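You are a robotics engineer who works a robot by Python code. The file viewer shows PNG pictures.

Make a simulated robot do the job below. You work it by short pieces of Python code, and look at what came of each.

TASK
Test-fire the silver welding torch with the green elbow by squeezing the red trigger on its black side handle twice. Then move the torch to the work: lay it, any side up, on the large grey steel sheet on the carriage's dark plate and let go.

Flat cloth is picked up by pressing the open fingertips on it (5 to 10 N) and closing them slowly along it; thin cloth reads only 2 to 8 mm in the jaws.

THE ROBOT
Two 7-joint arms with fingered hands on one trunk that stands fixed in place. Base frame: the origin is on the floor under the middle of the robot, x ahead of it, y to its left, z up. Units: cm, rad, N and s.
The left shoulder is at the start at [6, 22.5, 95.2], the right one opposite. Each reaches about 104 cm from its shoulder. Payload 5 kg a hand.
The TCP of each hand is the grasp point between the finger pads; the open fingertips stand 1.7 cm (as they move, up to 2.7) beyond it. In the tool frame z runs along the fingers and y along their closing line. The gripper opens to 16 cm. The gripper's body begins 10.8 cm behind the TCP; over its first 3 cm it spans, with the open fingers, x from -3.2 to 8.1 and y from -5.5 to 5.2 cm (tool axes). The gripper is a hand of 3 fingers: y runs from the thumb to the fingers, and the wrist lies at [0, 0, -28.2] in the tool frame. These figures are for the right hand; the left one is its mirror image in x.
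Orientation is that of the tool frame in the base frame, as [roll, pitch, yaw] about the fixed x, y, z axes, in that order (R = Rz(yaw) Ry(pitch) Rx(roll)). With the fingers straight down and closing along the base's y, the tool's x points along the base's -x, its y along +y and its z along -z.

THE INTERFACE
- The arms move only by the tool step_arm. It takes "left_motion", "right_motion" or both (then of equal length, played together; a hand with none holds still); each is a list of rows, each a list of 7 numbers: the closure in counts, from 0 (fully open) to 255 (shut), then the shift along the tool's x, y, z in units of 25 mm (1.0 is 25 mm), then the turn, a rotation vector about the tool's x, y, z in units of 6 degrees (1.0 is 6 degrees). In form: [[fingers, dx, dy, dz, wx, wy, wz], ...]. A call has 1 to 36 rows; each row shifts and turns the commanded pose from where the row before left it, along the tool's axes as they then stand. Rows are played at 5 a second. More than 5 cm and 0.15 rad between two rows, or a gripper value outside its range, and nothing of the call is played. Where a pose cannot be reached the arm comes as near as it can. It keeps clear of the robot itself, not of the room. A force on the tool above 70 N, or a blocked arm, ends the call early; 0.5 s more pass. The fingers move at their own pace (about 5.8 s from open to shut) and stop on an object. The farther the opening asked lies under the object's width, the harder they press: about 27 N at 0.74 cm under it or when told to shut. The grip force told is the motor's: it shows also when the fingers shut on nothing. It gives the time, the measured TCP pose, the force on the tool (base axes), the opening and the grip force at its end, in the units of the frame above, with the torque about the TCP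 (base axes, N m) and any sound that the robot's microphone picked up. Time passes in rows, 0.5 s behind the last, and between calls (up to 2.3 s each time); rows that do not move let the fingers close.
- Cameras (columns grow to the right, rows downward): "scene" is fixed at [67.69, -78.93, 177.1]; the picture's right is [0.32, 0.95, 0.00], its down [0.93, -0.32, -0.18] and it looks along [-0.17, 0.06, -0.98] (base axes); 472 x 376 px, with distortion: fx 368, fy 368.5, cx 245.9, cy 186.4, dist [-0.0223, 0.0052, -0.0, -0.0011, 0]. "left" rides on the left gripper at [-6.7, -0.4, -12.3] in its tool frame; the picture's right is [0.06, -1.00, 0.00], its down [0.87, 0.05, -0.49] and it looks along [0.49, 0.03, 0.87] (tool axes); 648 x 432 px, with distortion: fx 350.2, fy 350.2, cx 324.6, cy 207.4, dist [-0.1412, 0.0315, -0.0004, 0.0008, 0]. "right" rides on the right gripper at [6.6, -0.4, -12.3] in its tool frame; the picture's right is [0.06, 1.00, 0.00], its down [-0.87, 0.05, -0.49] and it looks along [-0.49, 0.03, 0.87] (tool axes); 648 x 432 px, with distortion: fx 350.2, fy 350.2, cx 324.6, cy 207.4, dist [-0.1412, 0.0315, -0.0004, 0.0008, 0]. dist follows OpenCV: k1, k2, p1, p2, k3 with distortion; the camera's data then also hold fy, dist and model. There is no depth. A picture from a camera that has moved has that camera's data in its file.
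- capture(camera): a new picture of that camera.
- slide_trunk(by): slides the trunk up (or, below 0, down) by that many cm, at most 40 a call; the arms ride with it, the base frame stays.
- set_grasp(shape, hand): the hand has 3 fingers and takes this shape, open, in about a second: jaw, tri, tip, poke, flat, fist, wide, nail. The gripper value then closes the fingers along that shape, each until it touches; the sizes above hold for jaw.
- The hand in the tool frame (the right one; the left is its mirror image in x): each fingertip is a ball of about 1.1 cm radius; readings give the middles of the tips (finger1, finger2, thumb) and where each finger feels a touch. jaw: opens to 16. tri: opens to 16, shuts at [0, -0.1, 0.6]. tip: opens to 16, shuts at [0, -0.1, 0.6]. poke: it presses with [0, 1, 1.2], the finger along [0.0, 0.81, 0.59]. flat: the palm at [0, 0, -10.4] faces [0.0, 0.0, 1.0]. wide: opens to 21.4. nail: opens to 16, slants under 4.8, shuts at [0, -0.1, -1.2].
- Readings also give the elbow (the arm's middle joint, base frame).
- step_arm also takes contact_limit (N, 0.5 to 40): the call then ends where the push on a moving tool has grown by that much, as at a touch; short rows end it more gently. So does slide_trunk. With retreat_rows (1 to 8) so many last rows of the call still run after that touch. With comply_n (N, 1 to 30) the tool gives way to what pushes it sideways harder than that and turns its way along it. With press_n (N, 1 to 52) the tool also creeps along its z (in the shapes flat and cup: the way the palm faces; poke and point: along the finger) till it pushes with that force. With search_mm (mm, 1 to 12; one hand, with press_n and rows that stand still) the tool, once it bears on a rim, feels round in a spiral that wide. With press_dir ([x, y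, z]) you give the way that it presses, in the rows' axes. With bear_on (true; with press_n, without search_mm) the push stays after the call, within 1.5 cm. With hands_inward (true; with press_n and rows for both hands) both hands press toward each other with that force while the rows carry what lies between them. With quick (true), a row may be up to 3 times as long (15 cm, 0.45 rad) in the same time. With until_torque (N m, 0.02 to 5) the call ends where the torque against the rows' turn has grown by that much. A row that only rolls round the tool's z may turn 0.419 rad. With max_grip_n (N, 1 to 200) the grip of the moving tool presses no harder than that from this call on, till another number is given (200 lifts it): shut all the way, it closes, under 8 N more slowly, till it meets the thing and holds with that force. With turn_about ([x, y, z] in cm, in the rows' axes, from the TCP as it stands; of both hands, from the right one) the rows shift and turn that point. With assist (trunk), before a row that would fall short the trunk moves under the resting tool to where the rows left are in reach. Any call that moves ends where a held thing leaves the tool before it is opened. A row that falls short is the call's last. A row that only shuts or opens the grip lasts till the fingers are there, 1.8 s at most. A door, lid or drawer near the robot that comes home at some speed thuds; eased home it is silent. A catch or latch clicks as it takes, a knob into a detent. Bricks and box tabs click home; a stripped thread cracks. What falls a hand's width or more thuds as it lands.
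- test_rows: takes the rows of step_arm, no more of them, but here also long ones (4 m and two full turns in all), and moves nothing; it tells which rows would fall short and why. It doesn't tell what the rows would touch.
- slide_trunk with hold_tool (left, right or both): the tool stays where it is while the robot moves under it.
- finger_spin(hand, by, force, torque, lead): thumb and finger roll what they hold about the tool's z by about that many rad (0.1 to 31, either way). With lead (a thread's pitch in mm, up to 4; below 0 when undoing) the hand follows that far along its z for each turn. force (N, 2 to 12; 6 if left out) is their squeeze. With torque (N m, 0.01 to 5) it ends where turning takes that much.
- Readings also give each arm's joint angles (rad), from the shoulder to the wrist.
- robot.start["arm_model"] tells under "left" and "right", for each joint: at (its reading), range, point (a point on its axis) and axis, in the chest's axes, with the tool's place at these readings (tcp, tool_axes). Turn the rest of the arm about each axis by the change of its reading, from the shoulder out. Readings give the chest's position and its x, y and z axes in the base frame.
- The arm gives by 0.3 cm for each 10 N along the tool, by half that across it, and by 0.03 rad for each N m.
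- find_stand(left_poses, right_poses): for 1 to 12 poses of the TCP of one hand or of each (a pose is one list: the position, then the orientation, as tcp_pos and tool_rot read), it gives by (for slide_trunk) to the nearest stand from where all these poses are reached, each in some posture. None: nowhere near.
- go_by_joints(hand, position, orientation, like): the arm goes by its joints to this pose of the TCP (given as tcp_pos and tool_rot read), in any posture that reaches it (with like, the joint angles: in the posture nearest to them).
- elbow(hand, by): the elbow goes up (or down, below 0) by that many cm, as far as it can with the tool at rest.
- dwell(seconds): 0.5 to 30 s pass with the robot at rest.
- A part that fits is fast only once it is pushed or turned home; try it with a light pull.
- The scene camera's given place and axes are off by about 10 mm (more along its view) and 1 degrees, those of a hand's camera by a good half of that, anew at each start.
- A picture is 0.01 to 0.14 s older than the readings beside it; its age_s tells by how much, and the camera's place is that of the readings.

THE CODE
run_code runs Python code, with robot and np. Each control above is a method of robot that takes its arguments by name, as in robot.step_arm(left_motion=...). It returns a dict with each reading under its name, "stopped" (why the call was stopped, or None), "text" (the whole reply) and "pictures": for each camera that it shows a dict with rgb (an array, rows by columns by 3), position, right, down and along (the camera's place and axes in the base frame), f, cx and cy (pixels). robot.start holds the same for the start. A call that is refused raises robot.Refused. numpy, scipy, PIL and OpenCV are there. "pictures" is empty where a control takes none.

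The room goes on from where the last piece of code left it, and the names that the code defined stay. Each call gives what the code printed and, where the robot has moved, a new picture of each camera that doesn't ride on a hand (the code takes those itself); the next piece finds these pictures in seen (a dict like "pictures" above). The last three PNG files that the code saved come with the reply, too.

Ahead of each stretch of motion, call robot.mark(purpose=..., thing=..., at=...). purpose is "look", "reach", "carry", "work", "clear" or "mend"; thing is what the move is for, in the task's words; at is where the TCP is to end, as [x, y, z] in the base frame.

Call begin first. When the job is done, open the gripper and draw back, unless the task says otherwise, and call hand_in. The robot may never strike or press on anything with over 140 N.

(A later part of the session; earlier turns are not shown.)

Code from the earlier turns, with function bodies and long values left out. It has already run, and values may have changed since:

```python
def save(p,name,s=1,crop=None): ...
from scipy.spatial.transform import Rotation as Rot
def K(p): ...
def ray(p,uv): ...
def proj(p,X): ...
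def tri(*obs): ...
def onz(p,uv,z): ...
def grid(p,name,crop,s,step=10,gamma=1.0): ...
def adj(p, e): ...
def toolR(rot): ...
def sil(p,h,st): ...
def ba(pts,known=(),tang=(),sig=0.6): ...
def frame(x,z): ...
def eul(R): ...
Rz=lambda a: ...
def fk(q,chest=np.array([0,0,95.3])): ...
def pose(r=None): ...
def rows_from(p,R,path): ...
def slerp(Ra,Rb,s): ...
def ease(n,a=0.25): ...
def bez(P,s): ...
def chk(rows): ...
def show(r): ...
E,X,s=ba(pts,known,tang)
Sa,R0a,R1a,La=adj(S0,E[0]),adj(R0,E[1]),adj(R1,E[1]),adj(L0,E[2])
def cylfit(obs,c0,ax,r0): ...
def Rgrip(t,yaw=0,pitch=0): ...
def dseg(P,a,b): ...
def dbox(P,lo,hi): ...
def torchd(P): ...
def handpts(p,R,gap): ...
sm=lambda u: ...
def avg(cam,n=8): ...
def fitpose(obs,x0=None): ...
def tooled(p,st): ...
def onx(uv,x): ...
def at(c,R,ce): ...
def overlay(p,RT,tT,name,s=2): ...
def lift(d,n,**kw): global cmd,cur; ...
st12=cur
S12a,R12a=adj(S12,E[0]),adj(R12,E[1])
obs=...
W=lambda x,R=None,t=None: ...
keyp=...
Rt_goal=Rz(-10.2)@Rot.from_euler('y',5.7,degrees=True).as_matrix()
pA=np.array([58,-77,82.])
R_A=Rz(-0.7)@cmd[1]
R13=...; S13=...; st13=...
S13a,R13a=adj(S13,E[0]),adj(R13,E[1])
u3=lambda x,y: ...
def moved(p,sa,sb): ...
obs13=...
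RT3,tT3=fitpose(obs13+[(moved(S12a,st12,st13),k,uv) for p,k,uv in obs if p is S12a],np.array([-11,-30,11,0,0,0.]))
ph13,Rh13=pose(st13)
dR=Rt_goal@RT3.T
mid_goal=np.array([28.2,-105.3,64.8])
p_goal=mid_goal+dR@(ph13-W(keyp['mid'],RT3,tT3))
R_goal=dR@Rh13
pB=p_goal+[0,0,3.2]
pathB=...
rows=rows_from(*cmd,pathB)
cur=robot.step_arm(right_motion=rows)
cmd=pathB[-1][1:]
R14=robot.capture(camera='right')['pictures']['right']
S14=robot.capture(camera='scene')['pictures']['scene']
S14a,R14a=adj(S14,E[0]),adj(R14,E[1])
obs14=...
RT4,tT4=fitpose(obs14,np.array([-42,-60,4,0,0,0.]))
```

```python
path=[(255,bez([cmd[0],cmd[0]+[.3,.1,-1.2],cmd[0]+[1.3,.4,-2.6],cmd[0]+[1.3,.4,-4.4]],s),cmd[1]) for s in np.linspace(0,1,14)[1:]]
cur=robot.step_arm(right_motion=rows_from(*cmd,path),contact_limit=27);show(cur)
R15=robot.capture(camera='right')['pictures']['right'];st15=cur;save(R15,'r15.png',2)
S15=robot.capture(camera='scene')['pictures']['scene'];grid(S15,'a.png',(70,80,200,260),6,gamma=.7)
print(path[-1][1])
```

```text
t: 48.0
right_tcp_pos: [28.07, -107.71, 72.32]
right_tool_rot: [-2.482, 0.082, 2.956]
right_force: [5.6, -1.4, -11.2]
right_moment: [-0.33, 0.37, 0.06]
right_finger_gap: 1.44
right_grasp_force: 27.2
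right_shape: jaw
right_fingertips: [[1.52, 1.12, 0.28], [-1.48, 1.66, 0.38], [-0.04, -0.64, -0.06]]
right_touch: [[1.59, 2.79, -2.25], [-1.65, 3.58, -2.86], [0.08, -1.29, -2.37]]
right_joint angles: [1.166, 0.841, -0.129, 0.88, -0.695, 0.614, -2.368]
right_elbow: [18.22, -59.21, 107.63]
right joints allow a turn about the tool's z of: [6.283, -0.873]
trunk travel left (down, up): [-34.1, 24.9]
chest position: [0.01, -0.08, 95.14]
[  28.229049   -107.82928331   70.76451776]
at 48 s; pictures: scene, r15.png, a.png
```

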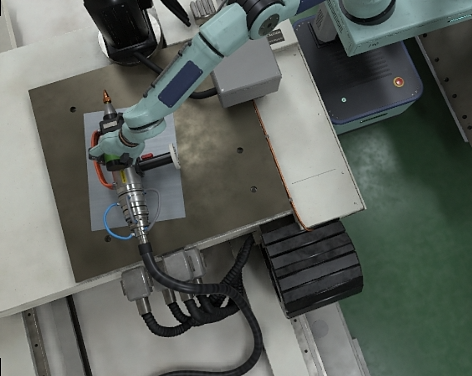

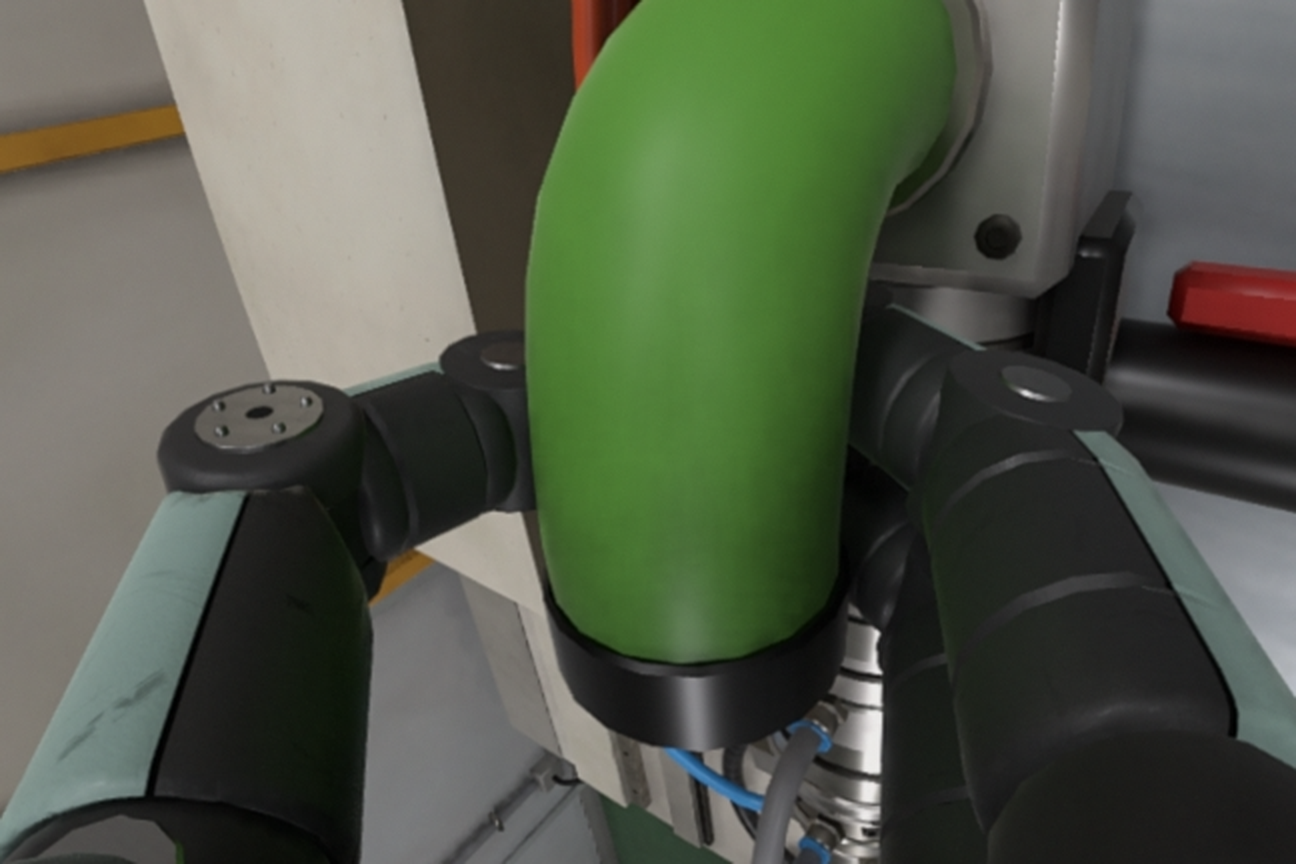

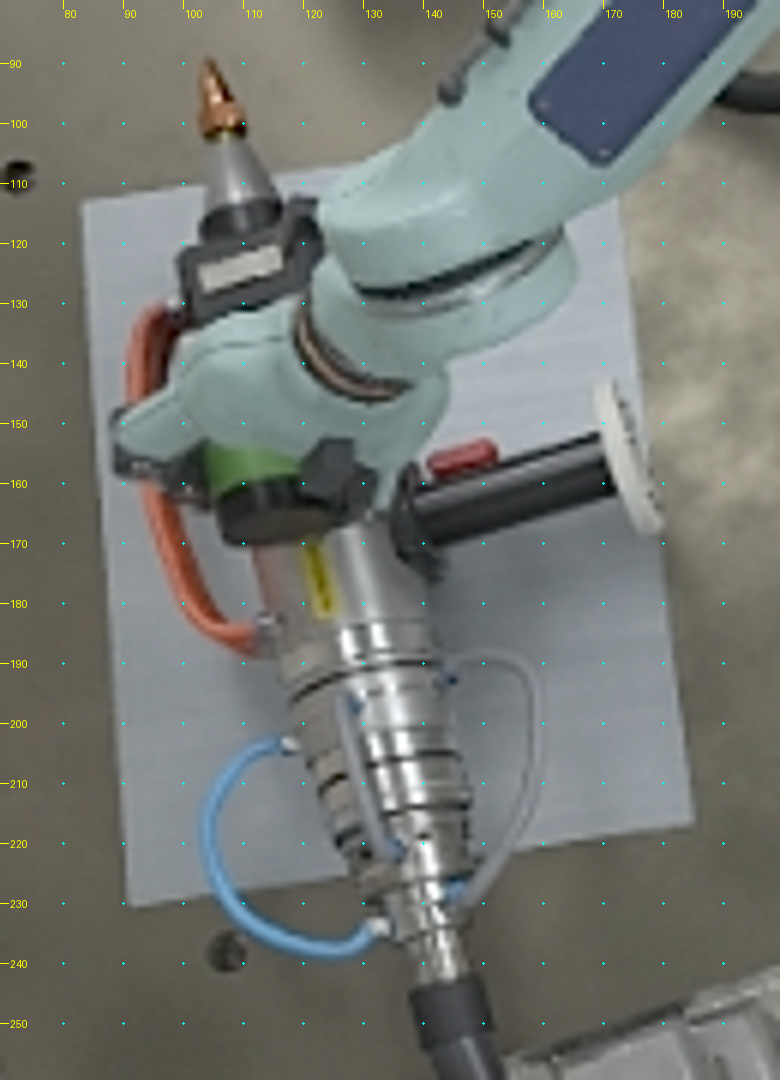

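```python
print(cur['stopped'])
if not cur['stopped']: cmd=path[-1][1:]
cur=robot.dwell(seconds=0.5);show(cur)
R15=robot.capture(camera='right')['pictures']['right'];st15=cur;save(R15,'r15.png',2)
S15=robot.capture(camera='scene')['pictures']['scene'];grid(S15,'a.png',(70,80,200,260),6,gamma=.7)
```

```text
None
t: 48.5
right_tcp_pos: [28.04, -107.7, 72.35]
right_tool_rot: [-2.481, 0.086, 2.956]
right_force: [6.0, -0.9, -10.8]
right_mean force: [5.88, -1.67, -10.91]
right_moment: [-0.32, 0.36, 0.05]
right_finger_gap: 1.39
right_grasp_force: 27.4
right_shape: jaw
right_fingertips: [[1.51, 1.25, 0.3], [-1.48, 1.66, 0.38], [-0.04, -0.64, -0.06]]
right_touch: [[1.61, 2.8, -2.23], [-1.61, 3.55, -2.94], [0.13, -1.22, -2.38]]
right_joint angles: [1.166, 0.841, -0.129, 0.878, -0.693, 0.616, -2.37]
right_elbow: [18.22, -59.21, 107.63]
trunk travel left (down, up): [-34.1, 24.9]
chest position: [0.01, -0.07, 95.14]
at 48 s; pictures: scene, r15.png, a.png
```

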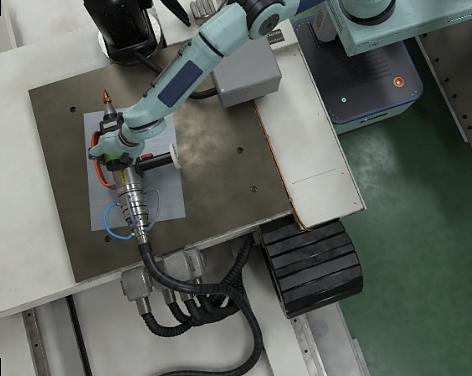

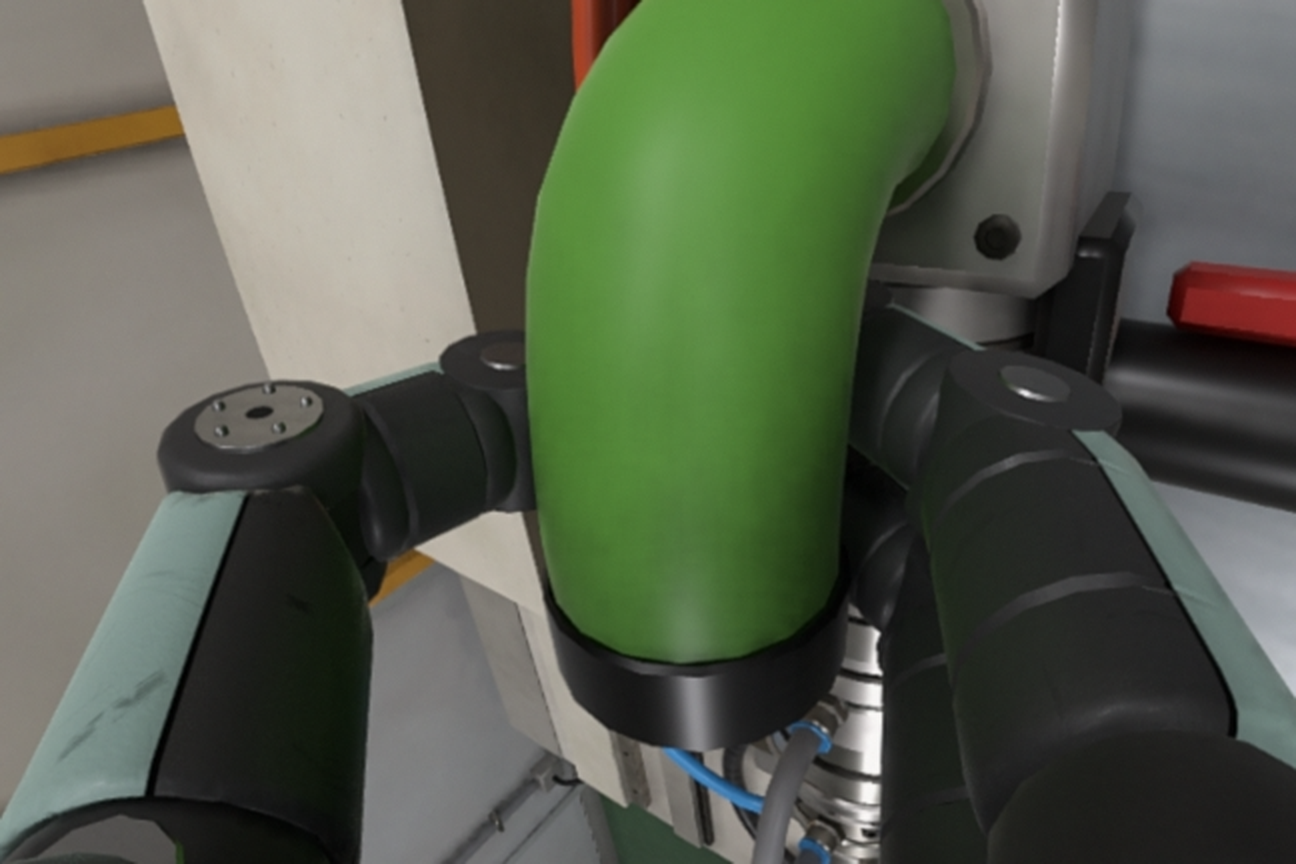

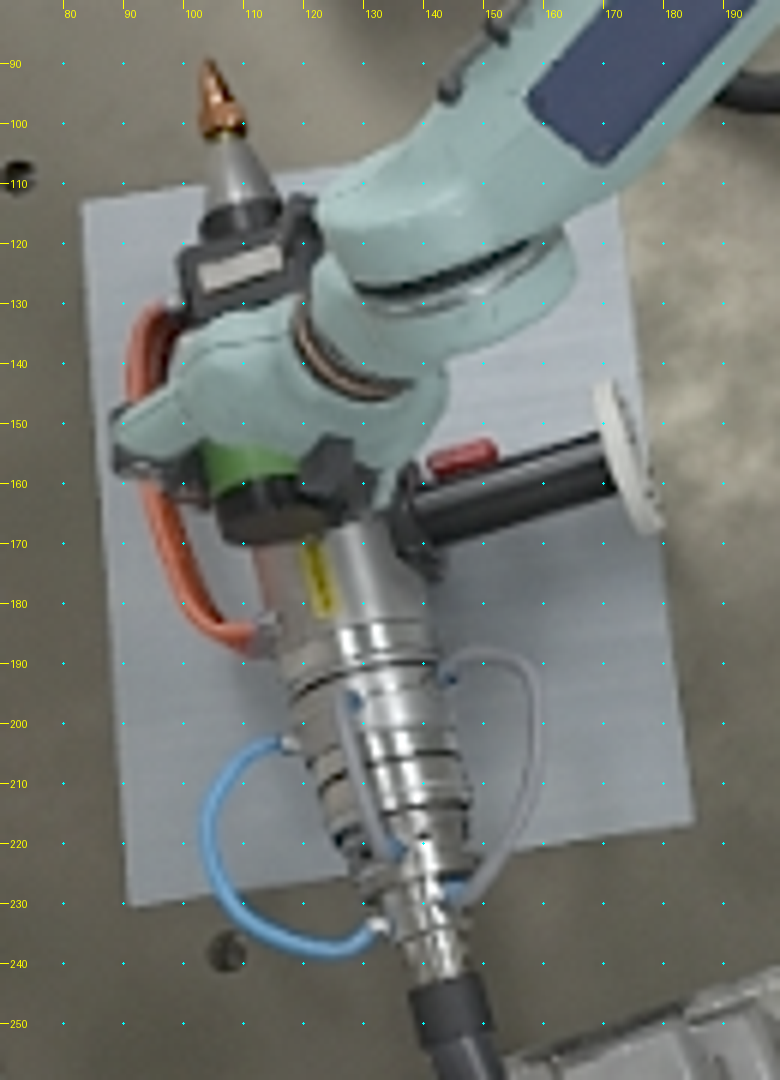

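```python
robot.mark(purpose='clear',thing='silver welding torch',at=[30,-94,90])
path=[(g,cmd[0]+np.array([.4,.25,.15])*s,cmd[1]) for g,s in((226,.3),(218,.7),(210,1))]
cur=robot.step_arm(right_motion=rows_from(*cmd,path));show(cur);cmd=path[-1][1:];print(cmd[0])
R16=robot.capture(camera='right')['pictures']['right'];st16=cur;save(R16,'r16.png',2)
S16=robot.capture(camera='scene')['pictures']['scene'];grid(S16,'a.png',(70,80,200,260),6,gamma=.7)
```

```text
t: 49.8
right_tcp_pos: [28.22, -107.26, 71.78]
right_tool_rot: [-2.465, 0.086, 2.957]
right_force: [0.3, -0.5, 1.4]
right_moment: [0.05, 0.0, -0.02]
right_finger_gap: 3.28
right_grasp_force: 0.1
right_shape: jaw
right_fingertips: [[1.54, 2.32, 0.55], [-1.53, 2.76, 0.57], [-0.08, -2.63, 0.38]]
right_touch: [[2.18, 3.04, 1.25], -, -]
right_joint angles: [1.147, 0.84, -0.161, 0.915, -0.707, 0.569, -2.311]
right_elbow: [18.73, -58.76, 107.51]
right joints allow a turn about the tool's z of: [6.283, -0.873]
trunk travel left (down, up): [-34.1, 24.9]
chest position: [0.11, 0.07, 95.22]
[  28.629049   -107.57928331   70.91451776]
at 50 s; pictures: scene, r16.png, a.png
```

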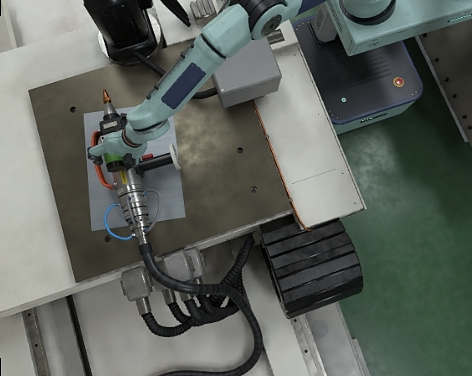

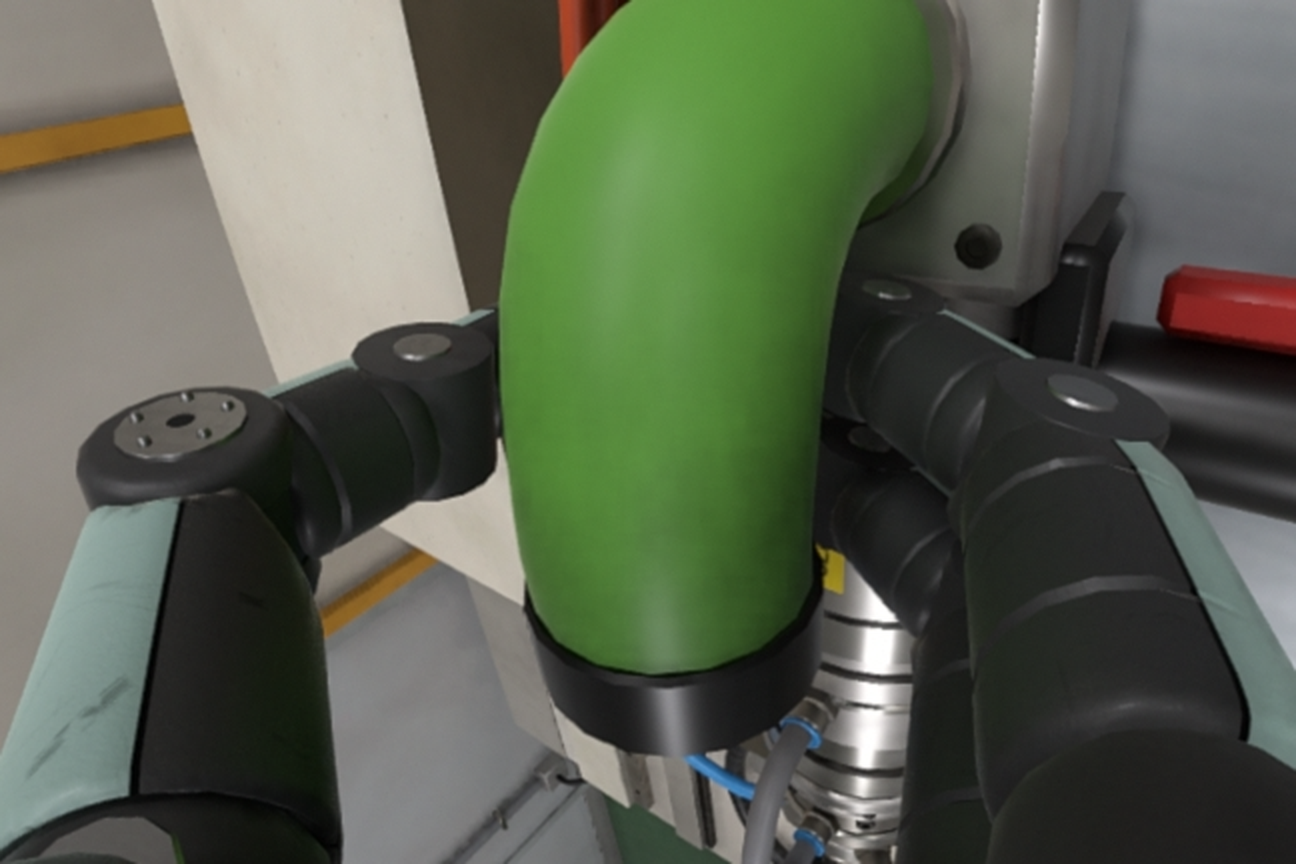

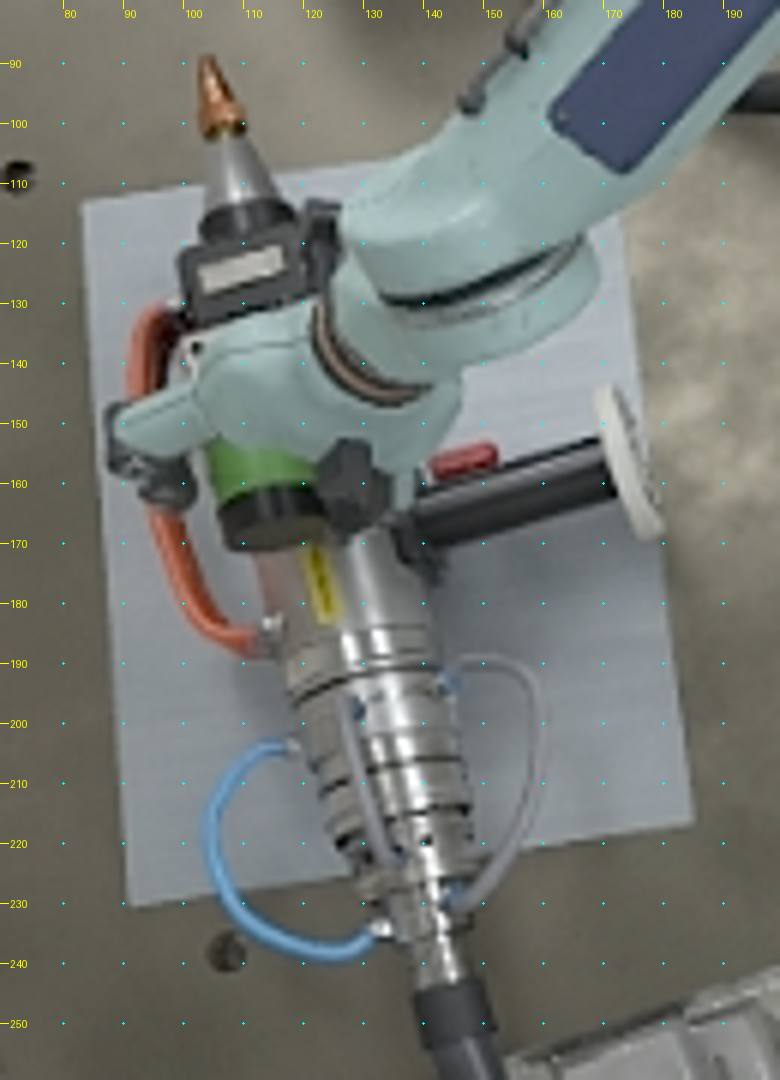

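```python
d=np.cumsum([.45,.5,.55,.6,.7,.8,1.0,1.2,1.4,1.6,1.8,1.9,1.9,1.9,1.9,1.8,1.6,1.4,1.1,.8,.5,.2])
zt=cmd[1][:,2]
path=[(max(0,210-10*(i+1)),cmd[0]-zt*x-cmd[1][:,1]*0.1*min(1,x)+np.array([3,1,0])*sm((x-7)/(d[-1]-7)),cmd[1]) for i,x in enumerate(d)]
rows=rows_from(*cmd,path);chk(rows)
t=robot.test_rows(right_motion=rows)['text'];print(t,path[-1][1])
if t.startswith('every row'):
    robot.mark(purpose='clear',thing='silver welding torch',at=[float(x) for x in path[-1][1]])
    cur=robot.step_arm(right_motion=rows);show(cur);cmd=path[-1][1:]
    R17=robot.capture(camera='right')['pictures']['right'];save(R17,'r17.png',2)
    S17=robot.capture(camera='scene')['pictures']['scene'];save(S17,'s17.png',3)
```

```text
rows 22 max cm 2.07 max rad 0.0
every row is in reach
right fingertips at the last pose, as now bent (base frame): [[31.5, -88.8, 89.2], [34.5, -89.1, 89.1], [32.0, -92.7, 92.5]] [ 32.88078442 -90.73576809  90.98405148]
t: 55.4
right_tcp_pos: [32.6, -90.46, 90.92]
right_tool_rot: [-2.468, 0.083, 2.956]
right_force: [0.3, -0.3, 0.0]
right_moment: [0.02, 0.01, 0.0]
right_finger_gap: 16.0
right_grasp_force: 0.0
right_shape: jaw
right_fingertips: [[1.57, 9.02, 0.65], [-1.47, 9.05, 0.6], [0.0, -9.26, 0.49]]
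right_joint angles: [0.724, 0.281, -0.321, 1.517, -1.019, 0.728, -2.021]
right_elbow: [16.25, -45.48, 126.8]
right joints allow a turn about the tool's z of: [6.283, -1.047]
trunk travel left (down, up): [-34.1, 24.9]
chest position: [0.12, 0.04, 95.26]
at 55 s; pictures: scene, r17.png, s17.png
```

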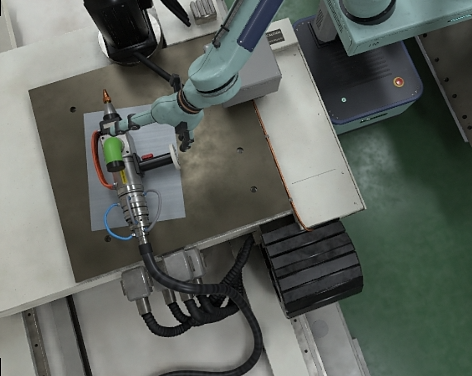

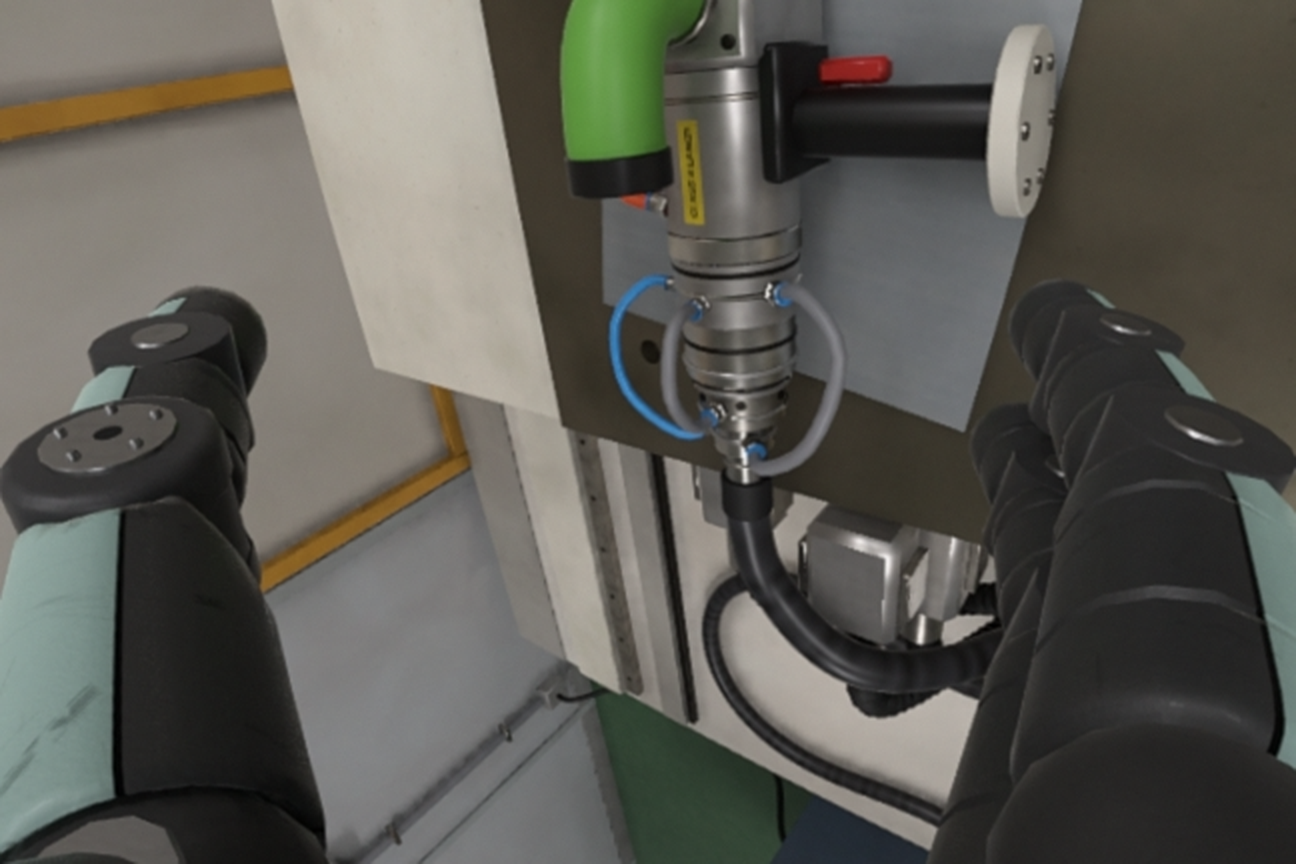

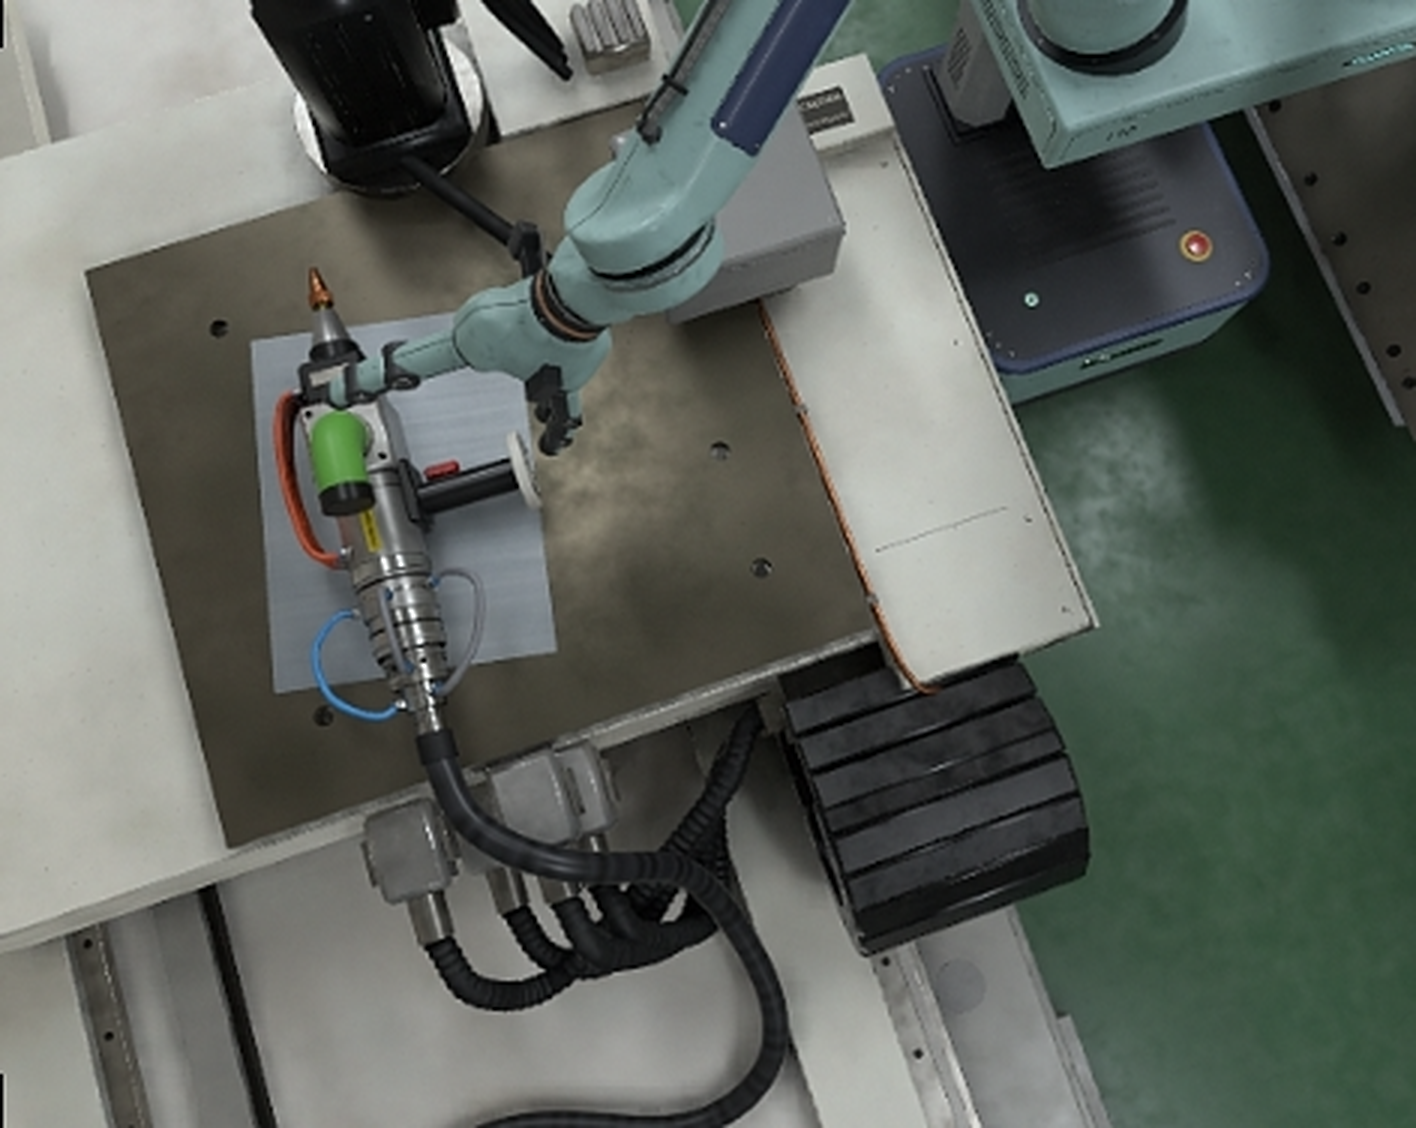

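Request:
hand_in()

```text
Handed in.
```

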